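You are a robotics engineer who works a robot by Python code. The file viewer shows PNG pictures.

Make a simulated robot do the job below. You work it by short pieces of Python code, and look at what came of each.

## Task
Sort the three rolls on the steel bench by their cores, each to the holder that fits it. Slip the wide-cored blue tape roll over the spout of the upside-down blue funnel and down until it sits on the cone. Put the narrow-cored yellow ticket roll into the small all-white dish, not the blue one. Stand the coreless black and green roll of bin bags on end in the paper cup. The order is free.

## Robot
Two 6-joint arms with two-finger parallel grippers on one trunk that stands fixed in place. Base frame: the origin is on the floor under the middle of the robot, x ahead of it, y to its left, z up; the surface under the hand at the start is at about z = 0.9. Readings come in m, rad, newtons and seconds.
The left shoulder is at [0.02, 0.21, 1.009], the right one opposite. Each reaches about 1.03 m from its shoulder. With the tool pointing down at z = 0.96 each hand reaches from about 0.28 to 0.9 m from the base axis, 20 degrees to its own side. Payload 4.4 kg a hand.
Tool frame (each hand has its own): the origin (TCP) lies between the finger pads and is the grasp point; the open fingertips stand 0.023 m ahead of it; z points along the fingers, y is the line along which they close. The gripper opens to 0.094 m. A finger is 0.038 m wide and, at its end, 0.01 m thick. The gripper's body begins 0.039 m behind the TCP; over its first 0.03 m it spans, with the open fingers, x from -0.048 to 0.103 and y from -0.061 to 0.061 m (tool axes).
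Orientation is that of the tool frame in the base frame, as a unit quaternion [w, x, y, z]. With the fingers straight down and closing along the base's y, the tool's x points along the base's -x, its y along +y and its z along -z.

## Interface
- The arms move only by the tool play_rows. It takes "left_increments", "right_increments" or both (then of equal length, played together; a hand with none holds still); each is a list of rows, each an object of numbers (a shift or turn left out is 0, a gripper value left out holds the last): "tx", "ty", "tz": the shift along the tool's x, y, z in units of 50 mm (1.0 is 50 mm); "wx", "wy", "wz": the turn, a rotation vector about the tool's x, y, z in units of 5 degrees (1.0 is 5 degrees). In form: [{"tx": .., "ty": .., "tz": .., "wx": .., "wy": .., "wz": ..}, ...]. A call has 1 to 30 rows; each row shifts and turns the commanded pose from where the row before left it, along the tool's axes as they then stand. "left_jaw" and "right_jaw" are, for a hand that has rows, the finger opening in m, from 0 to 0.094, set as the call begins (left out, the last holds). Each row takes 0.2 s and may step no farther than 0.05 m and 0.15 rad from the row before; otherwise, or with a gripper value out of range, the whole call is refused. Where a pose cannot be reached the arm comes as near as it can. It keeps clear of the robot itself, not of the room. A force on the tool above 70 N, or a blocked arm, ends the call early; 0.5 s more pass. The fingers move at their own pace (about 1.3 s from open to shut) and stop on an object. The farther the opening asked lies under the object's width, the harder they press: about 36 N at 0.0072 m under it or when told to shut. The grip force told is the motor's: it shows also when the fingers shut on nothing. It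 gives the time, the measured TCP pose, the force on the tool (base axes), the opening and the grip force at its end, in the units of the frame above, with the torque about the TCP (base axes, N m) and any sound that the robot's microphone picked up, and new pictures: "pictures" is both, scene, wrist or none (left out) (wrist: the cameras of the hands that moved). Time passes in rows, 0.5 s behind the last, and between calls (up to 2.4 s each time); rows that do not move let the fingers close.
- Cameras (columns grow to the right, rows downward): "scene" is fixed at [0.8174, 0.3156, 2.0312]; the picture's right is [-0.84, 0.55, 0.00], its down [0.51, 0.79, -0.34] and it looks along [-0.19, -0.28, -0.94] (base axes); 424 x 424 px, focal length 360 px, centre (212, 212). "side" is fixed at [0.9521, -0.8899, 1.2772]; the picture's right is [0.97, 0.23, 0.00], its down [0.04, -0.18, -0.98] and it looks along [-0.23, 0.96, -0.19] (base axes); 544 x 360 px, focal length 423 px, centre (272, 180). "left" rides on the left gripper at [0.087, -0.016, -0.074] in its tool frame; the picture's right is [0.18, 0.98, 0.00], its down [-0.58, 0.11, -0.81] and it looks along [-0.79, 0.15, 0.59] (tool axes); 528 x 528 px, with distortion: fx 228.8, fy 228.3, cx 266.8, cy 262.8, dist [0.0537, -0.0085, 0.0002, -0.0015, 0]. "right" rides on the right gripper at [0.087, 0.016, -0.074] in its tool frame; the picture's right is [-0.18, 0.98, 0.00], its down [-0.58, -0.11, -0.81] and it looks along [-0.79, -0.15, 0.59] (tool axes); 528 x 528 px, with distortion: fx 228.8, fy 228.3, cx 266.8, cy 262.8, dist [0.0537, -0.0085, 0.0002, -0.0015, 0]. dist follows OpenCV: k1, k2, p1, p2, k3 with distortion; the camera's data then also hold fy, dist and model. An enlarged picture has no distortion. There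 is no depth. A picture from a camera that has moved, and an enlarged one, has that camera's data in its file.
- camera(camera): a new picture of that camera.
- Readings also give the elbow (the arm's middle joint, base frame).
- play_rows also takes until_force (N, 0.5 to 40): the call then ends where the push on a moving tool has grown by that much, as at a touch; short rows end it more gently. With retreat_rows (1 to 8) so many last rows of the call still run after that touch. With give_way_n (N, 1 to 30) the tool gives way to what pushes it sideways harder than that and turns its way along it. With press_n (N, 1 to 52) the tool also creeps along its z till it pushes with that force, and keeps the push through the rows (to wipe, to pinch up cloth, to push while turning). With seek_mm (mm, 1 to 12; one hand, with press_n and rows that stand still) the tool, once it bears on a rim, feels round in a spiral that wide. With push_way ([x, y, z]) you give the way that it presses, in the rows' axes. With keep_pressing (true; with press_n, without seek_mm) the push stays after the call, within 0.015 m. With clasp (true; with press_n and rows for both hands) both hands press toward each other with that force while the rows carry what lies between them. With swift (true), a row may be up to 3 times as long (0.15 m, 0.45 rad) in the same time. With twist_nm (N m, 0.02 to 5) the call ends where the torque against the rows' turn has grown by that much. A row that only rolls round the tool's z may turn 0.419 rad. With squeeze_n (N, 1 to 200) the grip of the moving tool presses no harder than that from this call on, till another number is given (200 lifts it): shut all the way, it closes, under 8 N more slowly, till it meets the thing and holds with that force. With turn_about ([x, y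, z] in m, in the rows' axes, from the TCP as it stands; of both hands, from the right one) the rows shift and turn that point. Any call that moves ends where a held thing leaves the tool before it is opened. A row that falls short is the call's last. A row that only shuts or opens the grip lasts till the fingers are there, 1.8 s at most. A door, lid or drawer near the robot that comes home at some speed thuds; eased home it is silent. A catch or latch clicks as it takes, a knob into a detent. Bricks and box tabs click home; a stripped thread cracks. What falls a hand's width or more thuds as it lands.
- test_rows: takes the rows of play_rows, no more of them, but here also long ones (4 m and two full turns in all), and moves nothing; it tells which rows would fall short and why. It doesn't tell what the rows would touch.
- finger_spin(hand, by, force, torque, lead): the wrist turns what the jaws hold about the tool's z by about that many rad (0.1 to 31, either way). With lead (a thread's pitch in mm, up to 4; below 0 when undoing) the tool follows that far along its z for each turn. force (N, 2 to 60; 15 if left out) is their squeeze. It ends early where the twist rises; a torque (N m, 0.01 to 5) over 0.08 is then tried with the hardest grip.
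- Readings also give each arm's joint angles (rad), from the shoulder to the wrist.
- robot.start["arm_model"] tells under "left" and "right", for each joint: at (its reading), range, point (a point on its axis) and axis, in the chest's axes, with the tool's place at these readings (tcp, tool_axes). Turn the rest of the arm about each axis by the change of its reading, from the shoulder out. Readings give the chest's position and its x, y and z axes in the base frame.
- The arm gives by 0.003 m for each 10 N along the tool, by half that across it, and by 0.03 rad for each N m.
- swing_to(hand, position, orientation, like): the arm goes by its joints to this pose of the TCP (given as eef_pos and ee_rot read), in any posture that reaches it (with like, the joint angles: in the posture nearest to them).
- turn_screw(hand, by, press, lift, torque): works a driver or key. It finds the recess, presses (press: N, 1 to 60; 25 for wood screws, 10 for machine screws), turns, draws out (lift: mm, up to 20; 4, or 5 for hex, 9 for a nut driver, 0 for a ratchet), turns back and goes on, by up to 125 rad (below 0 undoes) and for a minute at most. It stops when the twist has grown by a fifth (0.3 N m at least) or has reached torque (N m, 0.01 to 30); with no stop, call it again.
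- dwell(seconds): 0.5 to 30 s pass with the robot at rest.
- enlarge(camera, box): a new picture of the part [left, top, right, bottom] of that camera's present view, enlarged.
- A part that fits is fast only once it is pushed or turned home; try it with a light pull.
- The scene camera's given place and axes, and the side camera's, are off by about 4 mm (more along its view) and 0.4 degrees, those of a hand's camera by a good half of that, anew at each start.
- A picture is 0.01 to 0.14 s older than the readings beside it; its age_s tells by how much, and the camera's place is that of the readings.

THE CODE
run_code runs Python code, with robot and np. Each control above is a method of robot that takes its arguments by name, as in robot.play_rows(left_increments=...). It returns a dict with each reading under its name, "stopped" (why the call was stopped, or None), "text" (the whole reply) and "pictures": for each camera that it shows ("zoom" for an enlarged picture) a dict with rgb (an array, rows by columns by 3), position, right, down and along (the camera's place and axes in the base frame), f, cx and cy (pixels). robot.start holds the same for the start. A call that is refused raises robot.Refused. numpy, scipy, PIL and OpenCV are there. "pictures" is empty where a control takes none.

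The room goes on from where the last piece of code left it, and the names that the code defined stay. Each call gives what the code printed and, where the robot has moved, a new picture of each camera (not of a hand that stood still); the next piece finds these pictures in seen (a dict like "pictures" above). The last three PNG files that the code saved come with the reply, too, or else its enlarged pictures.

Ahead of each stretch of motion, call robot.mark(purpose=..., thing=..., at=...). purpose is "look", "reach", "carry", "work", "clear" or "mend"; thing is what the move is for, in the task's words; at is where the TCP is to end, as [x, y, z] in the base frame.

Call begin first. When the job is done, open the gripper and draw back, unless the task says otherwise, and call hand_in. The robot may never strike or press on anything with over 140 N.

Request:
begin()

```text
The code runs in /workdir/runs/start0.
t: 0.0
left_eef_pos: [0.4689, 0.2484, 1.2822]
left_ee_rot: [0.0, 0.0, 1.0, 0.0]
left_ft_force: [0.6, -0.6, 0.1]
left_torque: [0.0, -0.01, 0.0]
left_grip_width: 0.0941
left_grip_force: 0.1
left_joint angles: [-0.401, 0.093, 0.0, 1.717, -0.323, 1.478, 0.454]
left_elbow: [0.0966, 0.3349, 1.4538]
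right_eef_pos: [0.5834, -0.2796, 1.2739]
right_ee_rot: [0.0, 0.0, 1.0, 0.0]
right_ft_force: [-0.2, -0.2, -0.3]
right_torque: [-0.02, 0.01, 0.01]
right_grip_width: 0.0939
right_grip_force: 0.1
right_joint angles: [-0.269, 0.328, 0.0, 1.389, -0.337, 1.524, 0.302]
right_elbow: [0.2033, -0.3102, 1.4286]
chest position: [0.0003, 0.0001, 1.0084]
chest axes: [[1.0, 0.0, 0.0], [0.0, 1.0, 0.0], [0.0, 0.0, 1.0]]
at 0 s; pictures: scene, right, left, side
```

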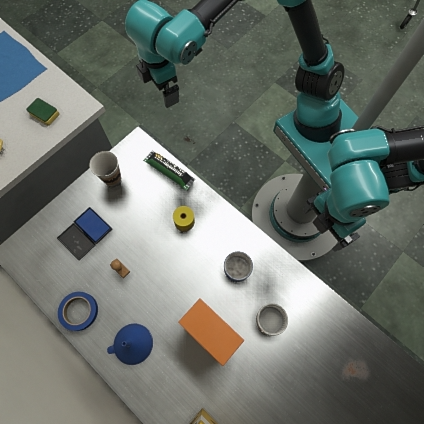

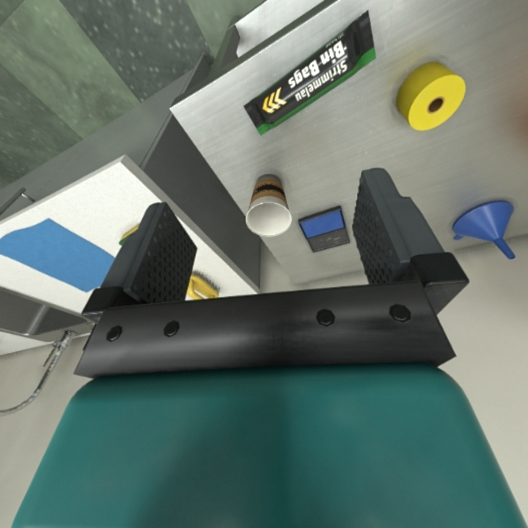

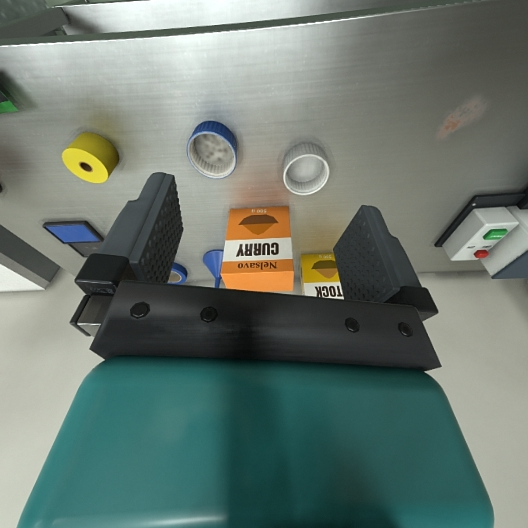

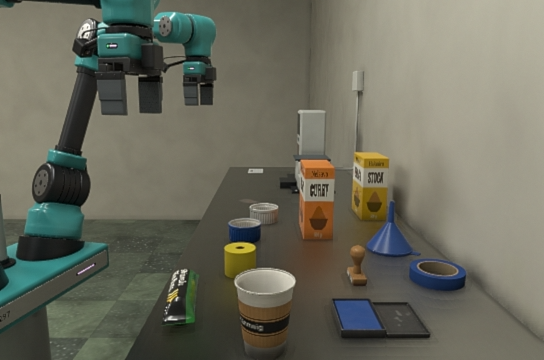

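```python
from PIL import Image
import cv2
print(robot.start.keys())
for k,v in robot.start['pictures'].items():
    print(k,{a:(b if a!='rgb' else b.shape) for a,b in v.items()})
print(robot.start['arm_model'])
Z={}
def zoom(cam,box,name):
    r=robot.enlarge(camera=cam,box=box)
    p=r['pictures']['zoom']; Z[name]=p
    Image.fromarray(p['rgb']).save(name+'.png')
    print(name,{a:(b if a!='rgb' else b.shape) for a,b in p.items()})
    return p
zoom('scene',[70,130,210,270],'s1')
zoom('scene',[40,260,180,400],'s2')
zoom('scene',[170,230,310,370],'s3')
```

```text
dict_keys(['stopped', 'text', 't', 'left_eef_pos', 'left_ee_rot', 'left_ft_force', 'left_torque', 'left_grip_width', 'left_grip_force', 'left_joint angles', 'left_elbow', 'right_eef_pos', 'right_ee_rot', 'right_ft_force', 'right_torque', 'right_grip_width', 'right_grip_force', 'right_joint angles', 'right_elbow', 'chest position', 'chest axes', 'pictures', 'arm_model'])
scene {'position': array([0.8174, 0.3156, 2.0312]), 'right': array([-0.8371,  0.547 ,  0.    ]), 'down': array([ 0.5146,  0.7874, -0.3394]), 'along': array([-0.1856, -0.2841, -0.9407]), 'f': 360.1, 'cx': 212.0, 'cy': 212.0, 'age_s': 0.023, 'rgb': (424, 424, 3)}
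right {'position': array([ 0.4975, -0.2633,  1.3477]), 'right': array([ 1.846e-01,  9.828e-01, -5.000e-04]), 'down': array([ 0.5812, -0.1087,  0.8064]), 'along': array([ 0.7926, -0.1492, -0.5913]), 'f': 228.8, 'cx': 266.8, 'cy': 262.8, 'fy': 228.3, 'dist': array([ 0.0537, -0.0085,  0.0002, -0.0015,  0.    ]), 'model': 'radial', 'age_s': 0.051, 'rgb': (528, 528, 3)}
left {'position': array([0.3823, 0.2319, 1.3561]), 'right': array([-1.836e-01,  9.830e-01, -2.000e-04]), 'down': array([0.5811, 0.1087, 0.8065]), 'along': array([ 0.7929,  0.148 , -0.5911]), 'f': 228.8, 'cx': 266.8, 'cy': 262.8, 'fy': 228.3, 'dist': array([ 0.0537, -0.0085,  0.0002, -0.0015,  0.    ]), 'model': 'radial', 'age_s': 0.038, 'rgb': (528, 528, 3)}
side {'position': array([ 0.9521, -0.8899,  1.2772]), 'right': array([0.9723, 0.2337, 0.    ]), 'down': array([ 0.0434, -0.1803, -0.9826]), 'along': array([-0.2297,  0.9554, -0.1855]), 'f': 422.7, 'cx': 272.0, 'cy': 180.0, 'age_s': 0.029, 'rgb': (360, 544, 3)}
{'left': {'at': [-0.40195, 0.09198, 0.0, 1.71653, -0.32219, 1.47882, 0.45379], 'range': [[-2.25147, 2.25147], [-1.46608, 2.05949], [0.0, 0.0], [0.03491, 2.56563], [-2.86234, 2.86234], [-2.00713, 2.00713], [-3.00197, 3.00197]], 'point': [[0.02, 0.1484, -0.1677], [0.02, 0.2096, 0.0], [0.0319, 0.2528, 0.1329], [0.0971, 0.3372, 0.4451], [0.212, 0.2954, 0.4731], [0.4684, 0.2486, 0.4502], [0.4684, 0.2485, 0.3802]], 'axis': [[0.0, 0.3429, 0.9394], [0.3912, 0.8645, -0.3156], [0.0, 0.0, 0.0], [0.3912, 0.8645, -0.3156], [-0.8944, 0.4379, 0.0909], [0.4397, 0.8981, -0.0002], [-0.0007, 0.0006, 1.0]], 'slides': [False, False, False, False, False, False, False], 'tcp': [0.4685, 0.2484, 0.2731], 'tool_axes': [[-1.0, 0.0015, -0.0007], [0.0015, 1.0, -0.0006], [0.0007, -0.0006, -1.0]]}, 'right': {'at': [-0.26861, 0.32812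, 0.0, 1.38858, -0.33737, 1.5242, 0.30124], 'range': [[-2.25147, 2.25147], [-1.46608, 2.05949], [0.0, 0.0], [0.03491, 2.56563], [-2.86234, 2.86234], [-2.00713, 2.00713], [-3.00197, 3.00197]], 'point': [[0.02, -0.1484, -0.1677], [0.02, -0.2096, 0.0], [0.0636, -0.2439, 0.1289], [0.2027, -0.3096, 0.4206], [0.3216, -0.2869, 0.4538], [0.5828, -0.2797, 0.442], [0.5828, -0.2797, 0.372]], 'axis': [[0.0, 0.3429, -0.9394], [-0.2653, 0.9057, 0.3306], [0.0, 0.0, 0.0], [-0.2653, 0.9057, 0.3306], [0.9539, 0.2964, -0.0466], [-0.2968, 0.955, 0.0], [0.0, 0.0001, -1.0]], 'slides': [False, False, False, False, False, False, False], 'tcp': [0.5828, -0.2797, 0.265], 'tool_axes': [[-1.0, 0.0, 0.0], [0.0, 1.0, 0.0], [0.0, 0.0001, -1.0]]}}
s1 {'position': array([0.8174, 0.3156, 2.0312]), 'right': array([-0.8371,  0.547 ,  0.    ]), 'down': array([ 0.5146,  0.7874, -0.3394]), 'along': array([-0.1856, -0.2841, -0.9407]), 'f': 1090.7, 'cx': 430.1, 'cy': 248.3, 'age_s': 0.023, 'rgb': (424, 424, 3)}
s2 {'position': array([0.8174, 0.3156, 2.0312]), 'right': array([-0.8371,  0.547 ,  0.    ]), 'down': array([ 0.5146,  0.7874, -0.3394]), 'along': array([-0.1856, -0.2841, -0.9407]), 'f': 1090.7, 'cx': 520.9, 'cy': -145.4, 'age_s': 0.023, 'rgb': (424, 424, 3)}
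s3 {'position': array([0.8174, 0.3156, 2.0312]), 'right': array([-0.8371,  0.547 ,  0.    ]), 'down': array([ 0.5146,  0.7874, -0.3394]), 'along': array([-0.1856, -0.2841, -0.9407]), 'f': 1090.7, 'cx': 127.2, 'cy': -54.5, 'age_s': 0.023, 'rgb': (424, 424, 3)}
at 0 s; pictures: s1.png, s2.png, s3.png
```

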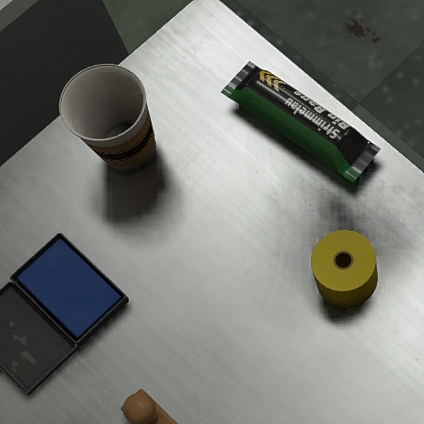

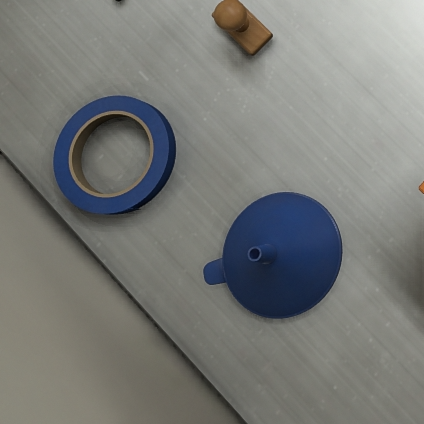

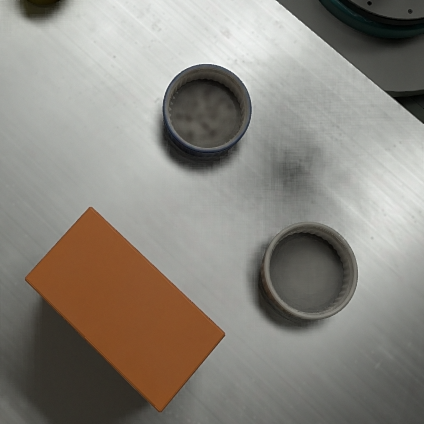

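```python
zoom('side',[140,220,320,360],'d1')
zoom('side',[340,180,480,320],'d2')
zoom('side',[200,180,310,290],'d3')
```

```text
d1 {'position': array([ 0.9521, -0.8899,  1.2772]), 'right': array([0.9723, 0.2337, 0.    ]), 'down': array([ 0.0434, -0.1803, -0.9826]), 'along': array([-0.2297,  0.9554, -0.1855]), 'f': 1086.9, 'cx': 380.0, 'cy': -102.9, 'age_s': 0.029, 'rgb': (360, 544, 3)}
d2 {'position': array([ 0.9521, -0.8899,  1.2772]), 'right': array([0.9723, 0.2337, 0.    ]), 'down': array([ 0.0434, -0.1803, -0.9826]), 'along': array([-0.2297,  0.9554, -0.1855]), 'f': 1086.9, 'cx': -82.9, 'cy': 0.0, 'age_s': 0.029, 'rgb': (360, 544, 3)}
d3 {'position': array([ 0.9521, -0.8899,  1.2772]), 'right': array([0.9723, 0.2337, 0.    ]), 'down': array([ 0.0434, -0.1803, -0.9826]), 'along': array([-0.2297,  0.9554, -0.1855]), 'f': 1383.4, 'cx': 327.6, 'cy': 0.0, 'age_s': 0.029, 'rgb': (360, 544, 3)}
at 0 s; pictures: d1.png, d2.png, d3.png
```

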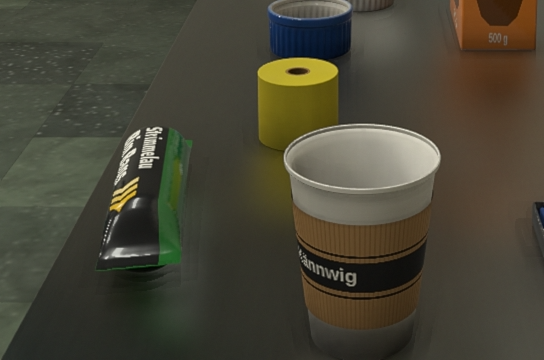

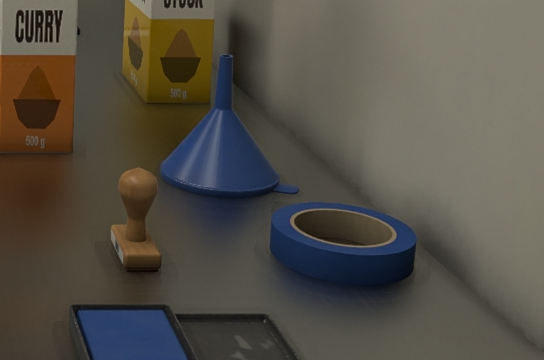

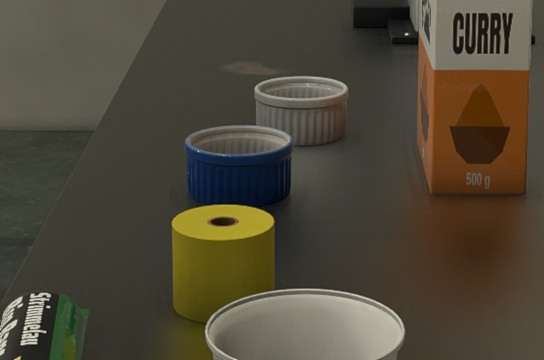

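```python
zoom('right',[230,0,400,170],'r1')
zoom('right',[370,30,528,280],'r2')
zoom('left',[170,100,350,220],'l1')
```

```text
r1 {'position': array([ 0.4975, -0.2633,  1.3477]), 'right': array([ 1.846e-01,  9.828e-01, -5.000e-04]), 'down': array([ 0.5812, -0.1087,  0.8064]), 'along': array([ 0.7926, -0.1492, -0.5913]), 'f': 724.2, 'cx': 114.9, 'cy': 804.1, 'age_s': 0.051, 'rgb': (528, 528, 3)}
r2 {'position': array([ 0.4975, -0.2633,  1.3477]), 'right': array([ 1.846e-01,  9.828e-01, -5.000e-04]), 'down': array([ 0.5812, -0.1087,  0.8064]), 'along': array([ 0.7926, -0.1492, -0.5913]), 'f': 504.1, 'cx': -32.1, 'cy': 490.3, 'age_s': 0.051, 'rgb': (528, 528, 3)}
l1 {'position': array([0.3823, 0.2319, 1.3561]), 'right': array([-1.836e-01,  9.830e-01, -2.000e-04]), 'down': array([0.5811, 0.1087, 0.8065]), 'along': array([ 0.7929,  0.148 , -0.5911]), 'f': 677.6, 'cx': 283.1, 'cy': 562.7, 'age_s': 0.038, 'rgb': (528, 528, 3)}
at 0 s; pictures: r1.png, r2.png, l1.png
```

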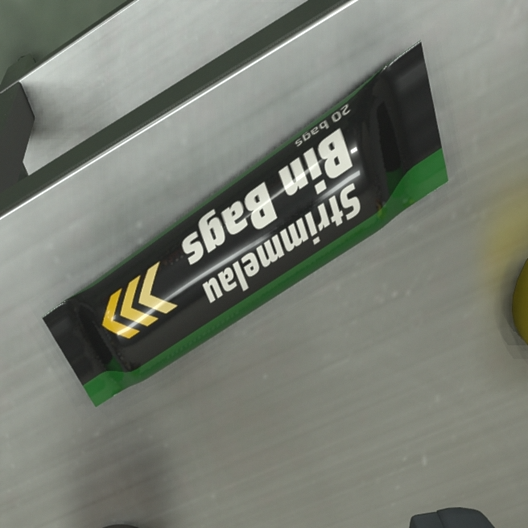

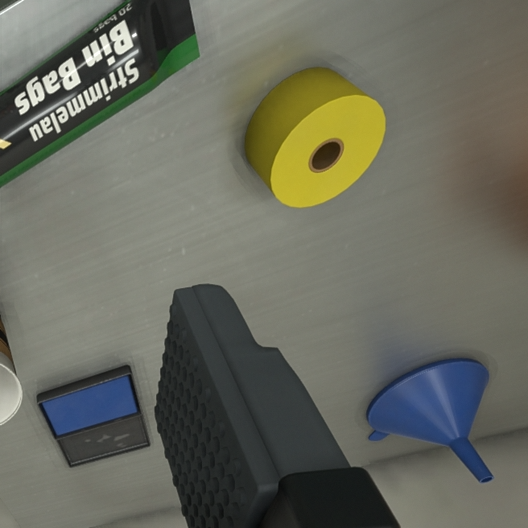

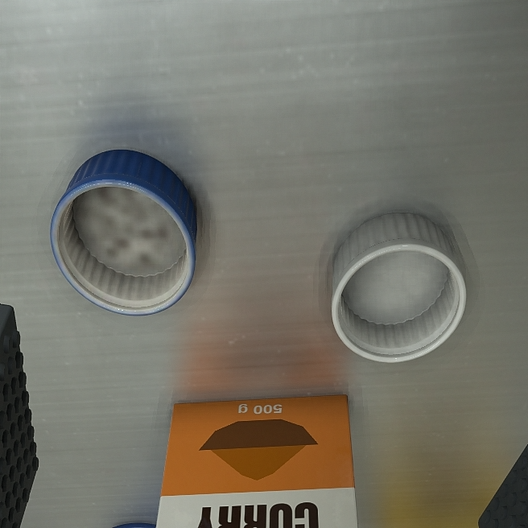

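```python
def ray(p,u,v):
    fx=p['f']; fy=p.get('fy',fx)
    if 'dist' in p and p['dist'] is not None:
        K=np.array([[fx,0,p['cx']],[0,fy,p['cy']],[0,0,1.]])
        xy=cv2.undistortPoints(np.array([[[u,v]]],float),K,np.array(p['dist'],float))[0,0]
    else: xy=np.array([(u-p['cx'])/fx,(v-p['cy'])/fy])
    d=xy[0]*np.array(p['right'])+xy[1]*np.array(p['down'])+np.array(p['along'])
    return np.array(p['position']),d/np.linalg.norm(d)
def onz(p,u,v,z):
    o,d=ray(p,u,v); return o+d*(z-o[2])/d[2]
def tri(*obs):
    A=np.zeros((3,3));b=np.zeros(3);R=[]
    for p,u,v in obs:
        o,d=ray(p,u,v);M=np.eye(3)-np.outer(d,d);A+=M;b+=M@o;R.append((o,M))
    x=np.linalg.solve(A,b)
    return x.round(4),[round(float(np.linalg.norm(M@(x-o))),4) for o,M in R]
def proj(p,X):
    X=np.atleast_2d(X)-np.array(p['position'])
    c=np.stack([X@np.array(p['right']),X@np.array(p['down']),X@np.array(p['along'])],1)
    fx=p['f']; fy=p.get('fy',fx)
    K=np.array([[fx,0,p['cx']],[0,fy,p['cy']],[0,0,1.]])
    d=np.array(p['dist'],float) if 'dist' in p else np.zeros(5)
    return cv2.projectPoints(c,np.zeros(3),np.zeros(3),K,d)[0][:,0]
print('yellow top',tri((Z['s1'],343,260),(Z['d3'],223,221.5),(Z['r2'],326,155)))
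print('funnel tip',tri((Z['s2'],254.5,254),(Z['d2'],226,56),(Z['r2'],486,479)))
print('white rim',tri((Z['s3'],310.5,270),(Z['d3'],301,88),(Z['l1'],399,302)))
print('blue rim',tri((Z['s3'],207,108),(Z['d3'],238.5,140),(Z['l1'],122,248)))
print('cup rim',tri((Z['s1'],103.5,104),(Z['d1'],362,157)))
print('tape top',tri((Z['s2'],111,155),(Z['d2'],343,227)))
print('bag corner near-green',tri((Z['s1'],221,92),(Z['d1'],182,264),(Z['r1'],96,406)))
print('bag corner near-black',tri((Z['s1'],250,61),(Z['d1'],95,269),(Z['r1'],42,316)))
print('bag corner far-green',tri((Z['s1'],353,183),(Z['d1'],192,141),(Z['r1'],448,181)))
print('bag corner far-black',tri((Z['s1'],381,149),(Z['r1'],422,41)))
zoom('scene',[135,135,205,205],'s4')
zoom('side',[140,255,230,345],'d4')
zoom('scene',[70,135,140,205],'s5')
```

```text
yellow top (array([ 0.6833, -0.0487,  0.9589]), [0.0057, 0.0053, 0.0006])
funnel tip (array([1.0089, 0.1931, 1.0255]), [0.0042, 0.0046, 0.0007])
white rim (array([0.6303, 0.3582, 0.9454]), [0.0066, 0.0051, 0.0026])
blue rim (array([0.6247, 0.1749, 0.9464]), [0.0067, 0.0053, 0.0019])
cup rim (array([ 0.8086, -0.3147,  1.0108]), [0.0055, 0.0055])
tape top (array([1.1021, 0.0243, 0.9245]), [0.0049, 0.0049])
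bag corner near-green (array([ 0.6898, -0.3097,  0.924 ]), [0.0052, 0.0047, 0.0008])
bag corner near-black (array([ 0.6409, -0.3278,  0.9236]), [0.0066, 0.0059, 0.001])
bag corner far-green (array([ 0.6221, -0.1321,  0.9241]), [0.0064, 0.0062, 0.0006])
bag corner far-black (array([ 0.5768, -0.1498,  0.9157]), [0.0021, 0.0021])
s4 {'position': array([0.8174, 0.3156, 2.0312]), 'right': array([-0.8371,  0.547 ,  0.    ]), 'down': array([ 0.5146,  0.7874, -0.3394]), 'along': array([-0.1856, -0.2841, -0.9407]), 'f': 2181.3, 'cx': 466.4, 'cy': 466.4, 'age_s': 0.023, 'rgb': (424, 424, 3)}
d4 {'position': array([ 0.9521, -0.8899,  1.2772]), 'right': array([0.9723, 0.2337, 0.    ]), 'down': array([ 0.0434, -0.1803, -0.9826]), 'along': array([-0.2297,  0.9554, -0.1855]), 'f': 1690.8, 'cx': 620.0, 'cy': -300.0, 'age_s': 0.029, 'rgb': (360, 544, 3)}
s5 {'position': array([0.8174, 0.3156, 2.0312]), 'right': array([-0.8371,  0.547 ,  0.    ]), 'down': array([ 0.5146,  0.7874, -0.3394]), 'along': array([-0.1856, -0.2841, -0.9407]), 'f': 2181.3, 'cx': 860.1, 'cy': 466.4, 'age_s': 0.023, 'rgb': (424, 424, 3)}
at 0 s; pictures: s4.png, d4.png, s5.png
```

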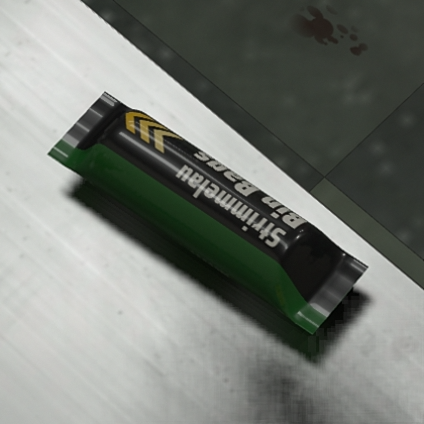

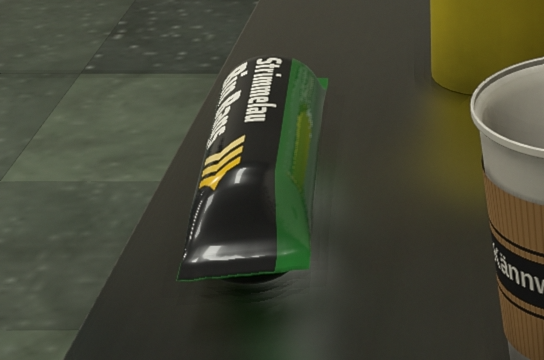

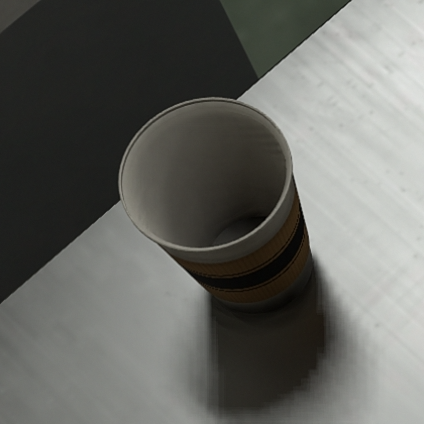

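```python
from scipy.spatial.transform import Rotation as Rot
from scipy.optimize import minimize, least_squares
AM=robot.start['arm_model']; CH=np.array(robot.start['chest position'])
def fk(hand,q,links=False):
    m=AM[hand]; R=np.eye(3); t=np.zeros(3); pts=[]
    for i in range(7):
        p=np.array(m['point'][i]); pts.append(R@p+t+CH)
        a=np.array(m['axis'][i],float)
        if np.linalg.norm(a)<.5: continue
        Ri=Rot.from_rotvec(a/np.linalg.norm(a)*(q[i]-m['at'][i])).as_matrix()
        t=t+R@(p-Ri@p); R=R@Ri
    P=R@np.array(m['tcp'])+t+CH
    Rt=R@np.array(m['tool_axes']).T
    if links: return P,Rt,np.array(pts)
    return P,Rt
for h in ('left','right'):
    print(fk(h,robot.start[h+'_joint angles']))
    rg=AM[h]['range']; sh=np.array(AM[h]['point'][1])+CH
    best=0
    for k in range(20):
        q0=np.array([np.random.uniform(*r) for r in rg])
        r=minimize(lambda q:-np.linalg.norm(fk(h,q)[0]-sh),q0,bounds=rg)
        if -r.fun>best: best=-r.fun;qb=r.x
    print(h,best,qb.round(2), np.linalg.norm(np.array([1.102,0.024,0.912])-sh))
zoom('scene',[42,276,112,346],'s6')
zoom('side',[395,240,485,300],'d5')
zoom('left',[150,235,240,305],'l2')
```

```text
(array([0.46922204, 0.24868593, 1.28086343]), array([[-1.00000091e+00,  9.42273737e-04,  1.76997458e-04],
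       [ 9.42754578e-04,  1.00000080e+00,  3.46438473e-04],
       [-1.75770951e-04,  3.45555410e-04, -1.00000035e+00]]))
left 1.0282338145017402 [ 1.72  1.49  0.    0.29 -1.57 -0.    2.21] 1.1017496721124995
(array([ 0.58300844, -0.27931653,  1.27336017]), array([[-9.99999950e-01,  3.11781694e-04, -5.68675327e-05],
       [ 3.11762749e-04,  9.99999896e-01,  4.32664300e-04],
       [ 5.70024236e-05,  3.32646555e-04, -9.99999910e-01]]))
right 1.0280912739825592 [ 1.43  1.5   0.    0.29 -1.57  0.   -1.26] 1.110806058679912
s6 {'position': array([0.8174, 0.3156, 2.0312]), 'right': array([-0.8371,  0.547 ,  0.    ]), 'down': array([ 0.5146,  0.7874, -0.3394]), 'along': array([-0.1856, -0.2841, -0.9407]), 'f': 2181.3, 'cx': 1029.7, 'cy': -387.7, 'age_s': 0.023, 'rgb': (424, 424, 3)}
d5 {'position': array([ 0.9521, -0.8899,  1.2772]), 'right': array([0.9723, 0.2337, 0.    ]), 'down': array([ 0.0434, -0.1803, -0.9826]), 'along': array([-0.2297,  0.9554, -0.1855]), 'f': 2536.2, 'cx': -736.0, 'cy': -360.0, 'age_s': 0.029, 'rgb': (360, 544, 3)}
l2 {'position': array([0.3823, 0.2319, 1.3561]), 'right': array([-1.836e-01,  9.830e-01, -2.000e-04]), 'down': array([0.5811, 0.1087, 0.8065]), 'along': array([ 0.7929,  0.148 , -0.5911]), 'f': 1367.7, 'cx': 687.7, 'cy': 221.1, 'age_s': 0.038, 'rgb': (528, 528, 3)}
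at 0 s; pictures: s6.png, d5.png, l2.png
```

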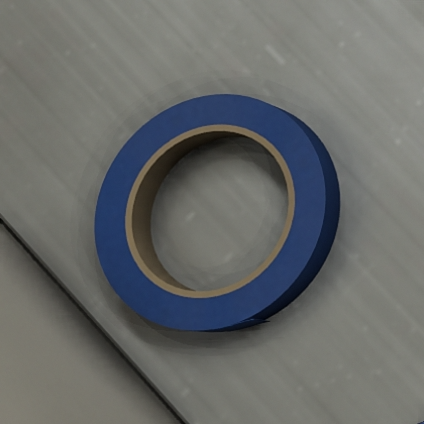

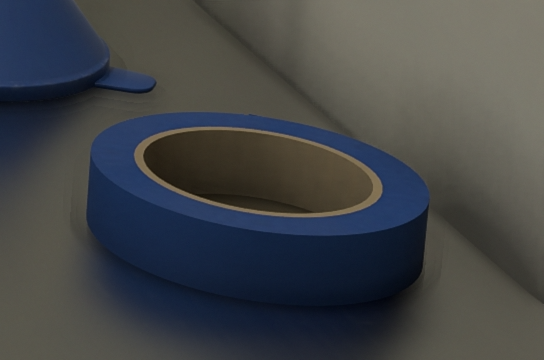

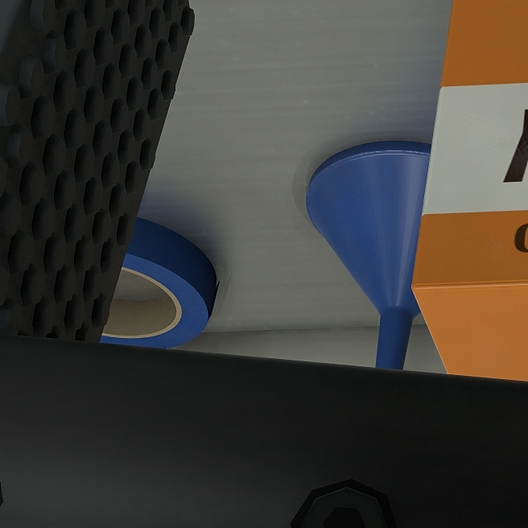

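```python
zoom('side',[285,140,425,260],'d6')
zoom('scene',[150,284,290,424],'s7')
zoom('left',[195,190,355,310],'l3')
```

```text
d6 {'position': array([ 0.9521, -0.8899,  1.2772]), 'right': array([0.9723, 0.2337, 0.    ]), 'down': array([ 0.0434, -0.1803, -0.9826]), 'along': array([-0.2297,  0.9554, -0.1855]), 'f': 1268.1, 'cx': 23.0, 'cy': 120.0, 'age_s': 0.029, 'rgb': (360, 544, 3)}
s7 {'position': array([0.8174, 0.3156, 2.0312]), 'right': array([-0.8371,  0.547 ,  0.    ]), 'down': array([ 0.5146,  0.7874, -0.3394]), 'along': array([-0.1856, -0.2841, -0.9407]), 'f': 1090.7, 'cx': 187.8, 'cy': -218.1, 'age_s': 0.023, 'rgb': (424, 424, 3)}
l3 {'position': array([0.3823, 0.2319, 1.3561]), 'right': array([-1.836e-01,  9.830e-01, -2.000e-04]), 'down': array([0.5811, 0.1087, 0.8065]), 'along': array([ 0.7929,  0.148 , -0.5911]), 'f': 759.8, 'cx': 236.9, 'cy': 306.1, 'age_s': 0.038, 'rgb': (528, 528, 3)}
at 0 s; pictures: d6.png, s7.png, l3.png
```

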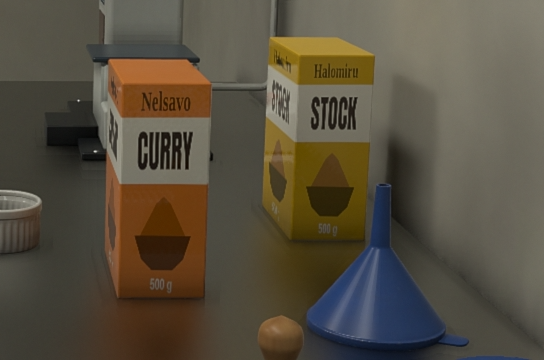

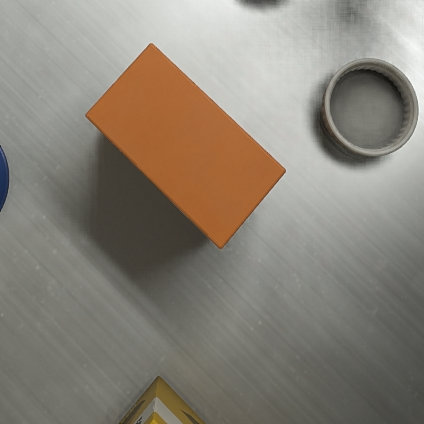

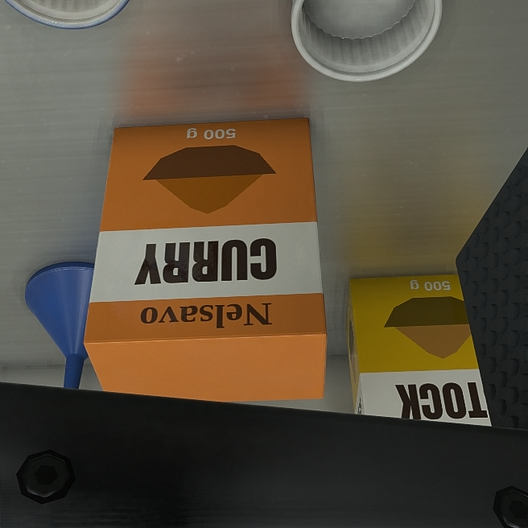

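```python
zoom('scene',[45,190,145,290],'s8')
zoom('side',[320,230,450,345],'d7')
zoom('right',[235,160,365,270],'r3')
```

```text
s8 {'position': array([0.8174, 0.3156, 2.0312]), 'right': array([-0.8371,  0.547 ,  0.    ]), 'down': array([ 0.5146,  0.7874, -0.3394]), 'along': array([-0.1856, -0.2841, -0.9407]), 'f': 1526.9, 'cx': 708.1, 'cy': 93.3, 'age_s': 0.023, 'rgb': (424, 424, 3)}
d7 {'position': array([ 0.9521, -0.8899,  1.2772]), 'right': array([0.9723, 0.2337, 0.    ]), 'down': array([ 0.0434, -0.1803, -0.9826]), 'along': array([-0.2297,  0.9554, -0.1855]), 'f': 1323.2, 'cx': -81.7, 'cy': -156.5, 'age_s': 0.029, 'rgb': (360, 544, 3)}
r3 {'position': array([ 0.4975, -0.2633,  1.3477]), 'right': array([ 1.846e-01,  9.828e-01, -5.000e-04]), 'down': array([ 0.5812, -0.1087,  0.8064]), 'along': array([ 0.7926, -0.1492, -0.5913]), 'f': 934.8, 'cx': 129.6, 'cy': 457.5, 'age_s': 0.051, 'rgb': (528, 528, 3)}
at 0 s; pictures: s8.png, d7.png, r3.png
```

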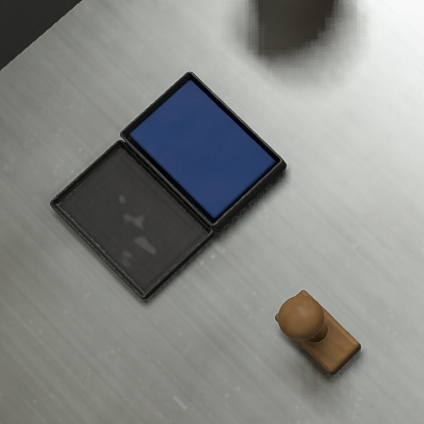

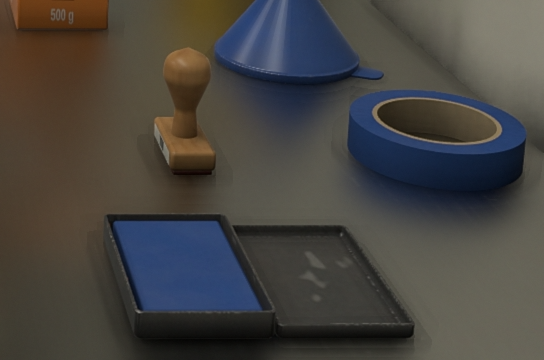

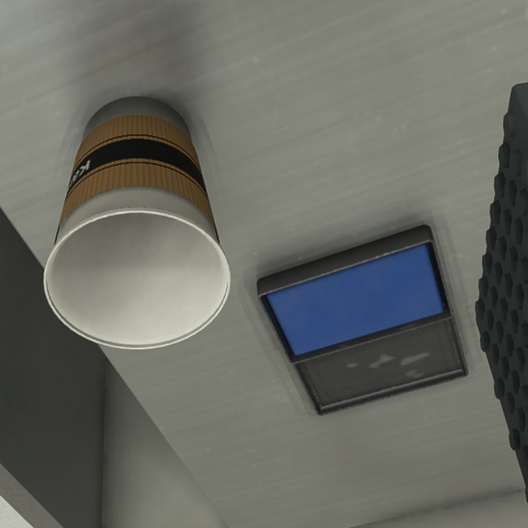

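```python
S0=robot.start['pictures']
Z['L0']=S0['left'];Z['R0']=S0['right']
camof=lambda n:{'s':'scene','d':'side','r':'right','l':'left','L':'left','R':'right'}[n[0]]
OBS={
'yellow':[('s1',343,260),('d3',223,221.5),('r2',326,155),('L0',86,167)],
'ftip':[('s2',254.5,254),('d6',383.5,185.5),('r2',486,479)],
'white':[('s3',310.5,270),('d3',301,88),('l1',399,302)],
'blue':[('s3',207,108),('d3',238.5,140),('l1',122,248)],
'cup':[('s5',206,174),('d1',362,157),('r3',137,278)],
'tape':[('s6',210,211),('d5',258,171)],
'b_ng':[('s4',48,153),('d4',310,269),('r1',96,406)],
'b_nb':[('s4',105,91),('d4',177,280),('r1',42,316)],
'b_fg':[('s4',312,336),('d4',328,78),('r1',448,181)],
'b_fb':[('s4',369,265),('r1',422,41)],
'c_nr':[('s7',151,43),('d6',122,84),('l3',84,343)],
'c_nl':[('s7',286,171),('d6',108,59),('l3',326,335)],
'c_fr':[('s7',85,116),('d6',212,83)],
'c_fl':[('s7',221,249),('d6',188,59),('l3',324,399)],
'c_bnr':[('d6',117,297),('l3',114,127)],
'i1':[('s8',189,71),('d7',135,312),('r3',257,281)],
'i2':[('s8',287,165),('d7',104,215),('r3',430,226)],
'i3':[('s8',50,204),('d7',413,323),('r3',319,415)],
'i4':[('s8',144,299),('d7',345,226),('r3',467,375)],
'stamp':[('s8',301,316),('d7',187,70)],
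}
cams=['scene','side','right','left']
def adj(p,d):
    R=Rot.from_rotvec(d[3:]).as_matrix(); q=dict(p)
    q['position']=np.array(p['position'])+d[:3]
    for k in('right','down','along'): q[k]=R@np.array(p[k])
    return q
names=list(OBS)
X0=np.array([tri(*[(Z[n],u,v) for n,u,v in OBS[k]])[0] for k in names])
sig={'scene':(.004,.007),'side':(.004,.007),'right':(.0025,.005),'left':(.0025,.005)}
def res(x):
    D={c:x[6*i:6*i+6] for i,c in enumerate(cams)}; X=x[24:].reshape(-1,3); r=[]
    for j,k in enumerate(names):
        for n,u,v in OBS[k]:
            p=adj(Z[n],D[camof(n)])
            s=1.5 if k not in('white','blue','cup','tape','stamp') else 3
            r+=list((proj(p,X[j])[0]-[u,v])/s)
    for c in cams: r+=list(D[c][:3]/sig[c][0])+list(D[c][3:]/sig[c][1])
    return np.array(r)
sol=least_squares(res,np.r_[np.zeros(24),X0.ravel()],loss='soft_l1',x_scale=0.01)
DC={c:sol.x[6*i:6*i+6] for i,c in enumerate(cams)}
PT=dict(zip(names,sol.x[24:].reshape(-1,3)))
np.set_printoptions(precision=4,suppress=True,linewidth=150)
for c in cams: print(c,DC[c])
for k in names: print(k,PT[k])
print(np.abs(sol.fun).max(),np.sqrt((sol.fun**2).mean()))
ZA={n:adj(p,DC[camof(n)]) for n,p in Z.items()}
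```

```text
scene [-0.0004 -0.0004  0.     -0.0019  0.0042 -0.0009]
side [ 0.0013  0.0003 -0.002   0.0008 -0.0076 -0.0007]
right [-0.      0.0002  0.0007 -0.0023 -0.      0.0009]
left [-0.0003 -0.0002 -0.      0.0004  0.0001 -0.0027]
yellow [ 0.683  -0.0492  0.9575]
ftip [1.0082 0.1914 1.0251]
white [0.6301 0.3574 0.9429]
blue [0.6242 0.1735 0.9443]
cup [ 0.8077 -0.3186  1.0102]
tape [1.1013 0.0201 0.9246]
b_ng [ 0.6895 -0.3112  0.9237]
b_nb [ 0.641  -0.3296  0.9221]
b_fg [ 0.622  -0.133   0.9232]
b_fb [ 0.5733 -0.1516  0.9245]
c_nr [0.7818 0.2097 1.0984]
c_nl [0.745  0.3534 1.0996]
c_fr [0.8586 0.2291 1.0993]
c_fl [0.8213 0.3733 1.0996]
c_bnr [0.7814 0.2095 0.9008]
i1 [ 0.9193 -0.2611  0.9147]
i2 [ 0.8928 -0.1544  0.9103]
i3 [ 1.0586 -0.2253  0.909 ]
i4 [ 1.0324 -0.1207  0.9079]
stamp [ 0.9341 -0.0273  0.9621]
6.998756177844825 0.8214624577362764
at 0 s; pictures: none, as the robot has not moved
```

```python
zoom('side',[60,0,240,120],'d8')
zoom('scene',[115,0,235,120],'s9')
zoom('scene',[295,120,424,250],'s10')
ZA={n:adj(p,DC[camof(n)]) for n,p in Z.items()}
for uv in [(332,376),(362,347),(303,290),(275,317)]: print('stamp base',onz(ZA['s8'],*uv,0.918))
print('stamp top',tri((ZA['s8'],298,316),(ZA['d7'],187,50)))
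sc=adj(S0['scene'],DC['scene'])
for uv in [(138,127),(424,365),(0,266),(140,424)]: print('table',onz(sc,*uv,0.9))
```

```text
d8 {'position': array([ 0.9521, -0.8899,  1.2772]), 'right': array([0.9723, 0.2337, 0.    ]), 'down': array([ 0.0434, -0.1803, -0.9826]), 'along': array([-0.2297,  0.9554, -0.1855]), 'f': 1268.1, 'cx': 638.0, 'cy': 540.0, 'age_s': 0.029, 'rgb': (360, 544, 3)}
s9 {'position': array([0.8174, 0.3156, 2.0312]), 'right': array([-0.8371,  0.547 ,  0.    ]), 'down': array([ 0.5146,  0.7874, -0.3394]), 'along': array([-0.1856, -0.2841, -0.9407]), 'f': 1272.5, 'cx': 342.7, 'cy': 749.1, 'age_s': 0.023, 'rgb': (424, 424, 3)}
s10 {'position': array([0.8174, 0.3156, 2.0312]), 'right': array([-0.8371,  0.547 ,  0.    ]), 'down': array([ 0.5146,  0.7874, -0.3394]), 'along': array([-0.1856, -0.2841, -0.9407]), 'f': 1174.6, 'cx': -267.4, 'cy': 300.1, 'age_s': 0.023, 'rgb': (424, 424, 3)}
stamp base [0.9406 0.01   0.918 ]
stamp base [0.9121 0.0034 0.918 ]
stamp base [ 0.9282 -0.0578  0.918 ]
stamp base [ 0.955  -0.0511  0.918 ]
stamp top (array([ 0.9339, -0.0242,  0.9751]), [0.0002, 0.0002])
table [ 0.6337 -0.4538  0.9   ]
table [0.3326 0.7023 0.9   ]
table [ 1.2499 -0.2438  0.9   ]
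table [1.0944 0.3822 0.9   ]
at 0 s; pictures: d8.png, s9.png, s10.png
```

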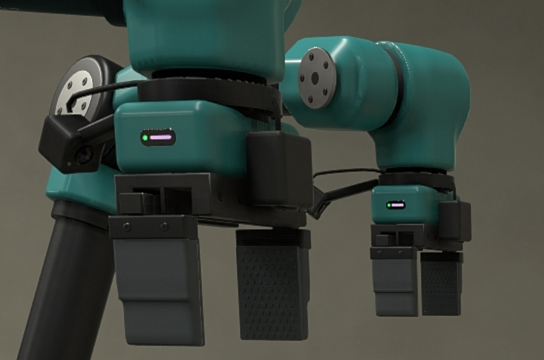

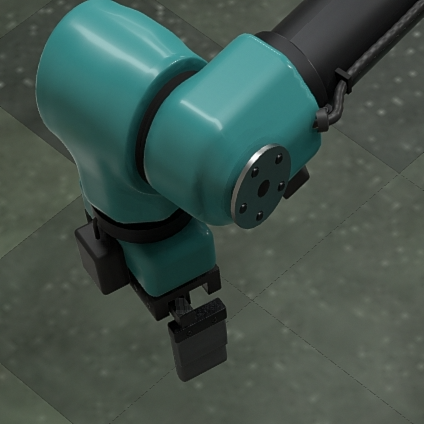

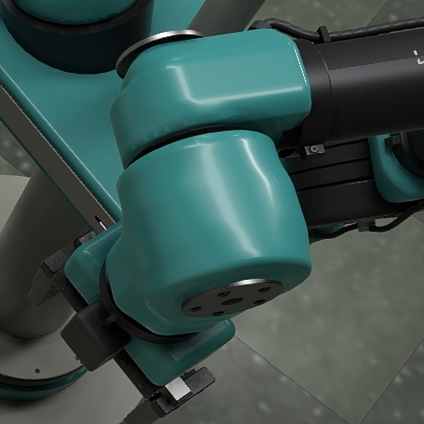

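```python
def qmat(q): return Rot.from_quat([q[1],q[2],q[3],q[0]]).as_matrix()
def mquat(R):
    x,y,z,w=Rot.from_matrix(R).as_quat(); return [float(w),float(x),float(y),float(z)]
P0=np.array(robot.start['right_eef_pos']);R0=qmat(robot.start['right_ee_rot'])
def intool(p,u,v,ax,val,P=P0,R=R0):
    o,d=ray(p,u,v); o=R.T@(o-P); d=R.T@d
    return o+d*(val-o[ax])/d[ax]
p=ZA['d8']
for n,uv,ax,val in [('ftip a',(126,344),1,-.057),('ftip b',(191,345),1,-.057),('fstep',(120,300),1,-.06),('ftop',(109,217),1,-.065),('ftop',(187,215),1,-.065),
   ('far pad',(241,339),1,.047),('far pad',(302,340),1,.047),('far pad top',(237,232),1,.047),
   ('rail',(114,175),1,-.061),('rail',(210,172),1,-.061),('green',(114,105),1,-.06),('green',(213,105),1,-.06),
   ('box',(247,135),1,-.017),('box',(300,135),1,-.017),('box',(300,208),1,-.017),('box',(248,205),1,-.017),
   ('ring',(283,100),1,0),('ring',(138,90),1,0),('hous',(282,50),1,0),('hous',(130,50),1,0),('cam',(40,145),1,.016),('cam',(70,175),1,.016)]:
    print(n,intool(p,*uv,ax,val))
PL=np.array(robot.start['left_eef_pos'])
for n,uv in [('hous R',(470,85)),('hous top',(440,47)),('hous bottom',(455,168)),('hous bottom',(377,168))]:
    print(n,intool(p,*uv,1,0,PL,R0))
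def ik(hand,P,R,q0,w=0.2):
    rg=np.array(AM[hand]['range']); idx=[0,1,3,4,5,6]
    def f(x):
        q=np.zeros(7);q[idx]=x
        p,r=fk(hand,q)
        return np.r_[p-P,w*Rot.from_matrix(r@R.T).as_rotvec()]
    x0=np.clip(np.array(q0,float)[idx],rg[idx,0]+1e-4,rg[idx,1]-1e-4)
    s=least_squares(f,x0,bounds=(rg[idx,0],rg[idx,1]),xtol=1e-9,ftol=1e-10,max_nfev=60)
    q=np.zeros(7);q[idx]=s.x
    return q,float(np.linalg.norm(s.fun)),float(np.linalg.svd(s.jac)[1][-1])
def ikall(hand,P,R,n=30):
    rg=np.array(AM[hand]['range']);out=[]
    for k in range(n):
        q,e,s=ik(hand,P,R,[np.random.uniform(*r) for r in rg])
        if e<1e-3 and not any(np.abs(q-o[0]).max()<.05 for o in out): out.append((q,s))
    return out
def TR(yaw,pitch,roll=0):
    # tool z at heading yaw, pitch below the horizontal; tool x (camera) on top when roll=0
    y,pt=np.radians([yaw,pitch]); h=np.array([np.cos(y),np.sin(y),0]);up=np.array([0,0,1.])
    z=np.cos(pt)*h-np.sin(pt)*up; x=np.sin(pt)*h+np.cos(pt)*up
    return np.stack([x,np.cross(z,x),z],1)@Rot.from_rotvec([0,0,np.radians(roll)]).as_matrix()
print(TR(180,90))
```

```text
ftip a [ 0.0205 -0.057   0.0221]
ftip b [-0.0152 -0.057   0.022 ]
fstep [ 0.0201 -0.06    0.0009]
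ftop [ 0.0194 -0.065  -0.0378]
ftop [-0.0222 -0.065  -0.0385]
far pad [0.0194 0.047  0.0226]
far pad [-0.0186  0.047   0.0226]
far pad top [ 0.0185  0.047  -0.0366]
rail [ 0.0181 -0.061  -0.0575]
rail [-0.0329 -0.061  -0.0581]
green [ 0.0162 -0.06   -0.0893]
green [-0.0357 -0.06   -0.088 ]
box [-0.0275 -0.017  -0.08  ]
box [-0.0563 -0.017  -0.0794]
box [-0.0547 -0.017  -0.0446]
box [-0.0262 -0.017  -0.0463]
ring [-0.0387  0.     -0.0988]
ring [ 0.0437  0.     -0.106 ]
hous [-0.0394  0.     -0.1227]
hous [ 0.0469  0.     -0.1258]
cam [ 0.1173  0.016  -0.0818]
cam [ 0.0998  0.016  -0.0657]
hous R [-0.0536  0.     -0.1829]
hous top [-0.0253  0.     -0.2165]
hous bottom [-0.0376  0.     -0.1105]
hous bottom [ 0.0399  0.     -0.1117]
[[-1.  0. -0.]
 [ 0.  1.  0.]
 [ 0.  0. -1.]]
at 0 s; pictures: none, as the robot has not moved
```

```python
def boxpts(x,y,z,n=4):
    g=np.stack(np.meshgrid(np.linspace(*x,n),np.linspace(*y,n+3),np.linspace(*z,n)),-1).reshape(-1,3); return g
def handpts(w):
    parts={'finger':np.r_[boxpts((-.019,.019),(w/2,w/2+.011),(0,.023),3),boxpts((-.019,.019),(-w/2-.011,-w/2),(0,.023),3),boxpts((-.019,.019),(w/2,w/2+.018),(-.039,0),3),boxpts((-.019,.019),(-w/2-.018,-w/2),(-.039,0),3)],
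    'body':np.r_[boxpts((-.027,.027),(-.061,.061),(-.095,-.039)),boxpts((-.05,-.025),(-.02,.02),(-.08,-.043),3)],
    'cam':boxpts((.06,.115),(-.035,.035),(-.1,-.06),3)}
    return parts
def axes_at(hand,q):
    m=AM[hand];R=np.eye(3);A=[]
    for i in range(7):
        a=np.array(m['axis'][i],float);A.append(R@a)
        if np.linalg.norm(a)>.5: R=R@Rot.from_rotvec(a/np.linalg.norm(a)*(q[i]-m['at'][i])).as_matrix()
    return A
def armspheres(hand,q,w=0.05):
    P,R,L=fk(hand,q,True);A=axes_at(hand,q);out={}
    for k,v in handpts(w).items(): out[k]=(v@R.T+P,0.0)
    W=L[5];a4=A[4];F=L[4]+a4*((W-L[4])@a4);u=(F-W)/np.linalg.norm(F-W)
    out['link6']=(np.linspace(P-.125*R[:,2],W,4),.046)
    out['wrist']=(np.linspace(W-.015*u,W+.085*u,6),.052)
    out['fore']=(np.linspace(L[4],F,10),.043)
    out['upper']=(np.linspace(L[1],L[3],8),.06)
    return out
cc=(PT['c_nr']+PT['c_nl']+PT['c_fr']+PT['c_fl'])/4
cu=(PT['c_fr']-PT['c_nr']+PT['c_fl']-PT['c_nl'])[:2];cu/=np.linalg.norm(cu)
def sd_box(X,c,u,h):
    d=X-c; l=np.stack([d[:,0]*u[0]+d[:,1]*u[1],-d[:,0]*u[1]+d[:,1]*u[0],d[:,2]],1); e=np.abs(l)-h
    return np.linalg.norm(np.maximum(e,0),axis=1)+np.minimum(e.max(1),0)
def sd_cyl(X,c,r,z1):
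    e=np.stack([np.linalg.norm(X[:,:2]-c[:2],axis=1)-r,X[:,2]-z1],1)
    return np.linalg.norm(np.maximum(e,0),axis=1)+np.minimum(e.max(1),0)
OB={'curry':lambda X:sd_box(X,np.r_[cc[:2],1.0],cu,np.array([.04,.075,.1])),
 'table':lambda X:sd_box(X,np.array([.493+.318*.968,.086+.318*.252,.45])+np.r_[-.252,.968,0]*.64,np.array([.968,.252]),np.array([.32,1.2,.45])),
 'stamp':lambda X:np.minimum(sd_cyl(X,np.array([.934,-.024]),.016,.978),sd_box(X,np.array([.934,-.024,.91]),np.array([.974,.226]),np.array([.015,.032,.011]))),
 'bluedish':lambda X:sd_cyl(X,PT['blue'],.046,.945),'whitedish':lambda X:sd_cyl(X,PT['white'],.047,.945),
 'cup':lambda X:sd_cyl(X,PT['cup'],.043,1.011),'yellow':lambda X:sd_cyl(X,PT['yellow'],.035,.958),
 'funnel':lambda X:np.minimum(sd_cyl(X,PT['ftip'],.008,1.026),np.maximum((np.linalg.norm(X[:,:2]-PT['ftip'][:2],axis=1)-(.058-.7*np.maximum(X[:,2]-.905,0)))*.82,X[:,2]-.98)),
 'ink':lambda X:sd_box(X,np.array([.976,-.19,.9]),np.array([.968,.252]),np.array([.073,.056,.016]))}
def clear(hand,q,w=.05,skip=()):
    S=armspheres(hand,q,w);o={}
    for n,f in OB.items():
        if n in skip: continue
        o[n]=min((round(float(f(X).min()-r),3),k) for k,(X,r) in S.items())
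    return o
def short(o,lim=.05): return {k:v for k,v in o.items() if v[0]<lim}
F=PT['ftip']
for side in (1,-1):
  for yaw in (0,15,30,45):
    for pitch in (35,25):
        y=np.radians(yaw);n=np.array([-np.sin(y),np.cos(y),0])*side
        P=np.r_[F[:2],.975]+.0465*n
        for q,s in ikall('left',P,TR(yaw,pitch),10):
            print('wall',side,yaw,pitch,q.round(2),round(s,3),short(clear('left',q,.03)))
for hand,yaws in (('left',(20,35,50)),('right',(15,25,35))):
  for yaw in yaws:
    for roll in (90,-90):
        y=np.radians(yaw);P=np.r_[F[:2],.975]-.06*np.array([np.cos(y),np.sin(y),0])
        for q,s in ikall(hand,P,TR(yaw,5,roll),10):
            print('face',hand,yaw,roll,q.round(2),round(s,3),short(clear(hand,q,.03)))
```

```text
wall 1 0 35 [-0.06  1.3   0.    0.53 -0.67  0.41 -2.77] 0.015 {'curry': (-0.048, 'wrist'), 'table': (0.046, 'finger'), 'funnel': (-0.006, 'finger')}
wall 1 0 25 [ 0.06  1.21  0.    0.84 -2.18  0.11 -1.3 ] 0.014 {'curry': (-0.089, 'wrist'), 'table': (0.024, 'wrist'), 'funnel': (-0.004, 'finger')}
wall 1 0 25 [ 0.1   1.26  0.    0.52  2.86 -0.21 -0.08] 0.027 {'curry': (-0.076, 'fore'), 'table': (0.048, 'body'), 'funnel': (-0.004, 'finger')}
wall 1 15 35 [ 0.02  1.34  0.    0.25  2.45 -0.63  0.42] 0.023 {'curry': (-0.052, 'wrist'), 'table': (0.046, 'finger'), 'funnel': (-0.006, 'finger')}
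wall 1 15 35 [-0.06  1.23  0.    0.78 -1.36  0.47 -1.93] 0.025 {'curry': (-0.029, 'wrist'), 'table': (0.046, 'finger'), 'funnel': (-0.006, 'finger')}
wall 1 15 25 [ 0.    1.19  0.    0.92 -2.03  0.42 -1.3 ] 0.036 {'curry': (-0.046, 'wrist'), 'table': (0.024, 'wrist'), 'funnel': (-0.004, 'finger')}
wall 1 15 25 [ 0.01  1.25  0.    0.46  2.06 -0.42  0.82] 0.034 {'curry': (-0.058, 'wrist'), 'table': (0.048, 'body'), 'funnel': (-0.004, 'finger')}
wall 1 30 35 [-0.1   1.27  0.    0.73 -1.43  0.71 -1.71] 0.032 {'curry': (0.011, 'wrist'), 'table': (0.046, 'finger'), 'funnel': (-0.006, 'finger')}
wall 1 30 25 [-0.06  1.23  0.    0.88 -1.85  0.7  -1.32] 0.048 {'curry': (0.005, 'fore'), 'table': (0.023, 'wrist'), 'funnel': (-0.004, 'finger')}
wall 1 30 25 [-0.06  1.31  0.    0.36  1.84 -0.69  1.12] 0.038 {'curry': (-0.024, 'fore'), 'table': (0.048, 'body'), 'funnel': (-0.004, 'finger')}
wall 1 45 25 [-0.12  1.35  0.    0.65 -1.66  0.96 -1.41] 0.033 {'curry': (0.024, 'body'), 'table': (0.022, 'wrist'), 'funnel': (-0.004, 'finger')}
wall -1 0 35 [-0.15  1.34  0.    0.56 -0.88  0.43 -2.51] 0.013 {'curry': (0.02, 'wrist'), 'table': (0.046, 'finger'), 'funnel': (-0.006, 'finger')}
wall -1 0 25 [-0.05  1.25  0.    0.84 -2.04  0.22 -1.39] 0.021 {'curry': (-0.002, 'fore'), 'table': (0.022, 'wrist'), 'funnel': (-0.004, 'finger')}
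wall -1 0 25 [-0.02  1.32  0.    0.42  2.55 -0.3   0.26] 0.031 {'curry': (-0.051, 'wrist'), 'table': (0.048, 'body'), 'funnel': (-0.004, 'finger')}
wall -1 15 25 [-0.13  1.39  0.    0.57 -1.62  0.49 -1.69] 0.017 {'table': (0.021, 'wrist'), 'funnel': (-0.004, 'finger')}
face left 20 90 [-0.17  1.19  0.    0.88  0.85 -0.74  0.52] 0.062 {'curry': (0.036, 'body'), 'table': (0.018, 'body'), 'stamp': (0.04, 'cam'), 'funnel': (0.009, 'finger')}
face left 20 90 [-0.03  1.17  0.    1.16 -2.62  0.86 -2.27] 0.09 {'curry': (-0.007, 'wrist'), 'table': (-0.016, 'wrist'), 'stamp': (0.04, 'cam'), 'bluedish': (0.02, 'fore'), 'funnel': (0.009, 'finger')}
face left 20 -90 [-0.03  1.17  0.    1.16 -2.62  0.86  0.87] 0.09 {'curry': (-0.026, 'cam'), 'table': (-0.016, 'wrist'), 'bluedish': (0.02, 'fore'), 'funnel': (0.009, 'finger')}
face left 20 -90 [-0.17  1.19  0.    0.88  0.85 -0.74 -2.63] 0.062 {'curry': (-0.026, 'cam'), 'table': (0.018, 'body'), 'funnel': (0.009, 'finger')}
face left 35 90 [-0.12  1.28  0.    0.98 -2.28  1.05 -2.48] 0.082 {'table': (-0.029, 'wrist'), 'stamp': (0.013, 'cam'), 'bluedish': (0.028, 'fore'), 'funnel': (0.009, 'finger')}
face left 35 90 [-0.21  1.32  0.    0.58  1.14 -0.92  0.24] 0.06 {'table': (0.018, 'body'), 'stamp': (0.013, 'cam'), 'funnel': (0.009, 'finger')}
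face left 35 -90 [-0.12  1.28  0.    0.99 -2.28  1.05  0.66] 0.082 {'curry': (0.007, 'cam'), 'table': (-0.028, 'wrist'), 'bluedish': (0.028, 'fore'), 'funnel': (0.009, 'finger')}
face left 35 -90 [-0.21  1.32  0.    0.58  1.14 -0.92 -2.9 ] 0.06 {'curry': (0.007, 'cam'), 'table': (0.018, 'body'), 'funnel': (0.009, 'finger')}
face right 15 -90 [-0.42  1.52  0.    0.31  1.19 -0.22  0.08] 0.011 {'curry': (-0.029, 'cam'), 'table': (0.018, 'body'), 'funnel': (0.009, 'finger')}
face right 25 90 [-0.43  1.47  0.    0.51  0.22 -0.19 -2.11] 0.017 {'curry': (-0.0, 'wrist'), 'table': (0.018, 'body'), 'stamp': (0.032, 'cam'), 'funnel': (0.009, 'finger')}
face right 25 90 [-0.31  1.49  0.    0.34  1.96  0.08  2.41] 0.003 {'curry': (0.047, 'body'), 'table': (0.018, 'body'), 'stamp': (0.032, 'cam'), 'funnel': (0.009, 'finger')}
face right 25 -90 [-0.43  1.47  0.    0.51  0.22 -0.19  1.04] 0.017 {'curry': (-0.015, 'cam'), 'table': (0.018, 'body'), 'funnel': (0.009, 'finger')}
face right 35 90 [-0.37  1.45  0.    0.66 -0.63 -0.31 -1.32] 0.033 {'curry': (0.036, 'wrist'), 'table': (0.017, 'wrist'), 'stamp': (0.013, 'cam'), 'funnel': (0.009, 'finger')}
face right 35 -90 [-0.37  1.45  0.    0.66 -0.63 -0.31  1.82] 0.033 {'curry': (0.007, 'cam'), 'table': (0.017, 'wrist'), 'funnel': (0.009, 'finger')}
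face right 35 -90 [-0.34  1.53  0.    0.21  1.08  0.24  0.15] 0.013 {'curry': (0.007, 'cam'), 'table': (0.018, 'body'), 'funnel': (0.009, 'finger')}
at 0 s; pictures: none, as the robot has not moved
```

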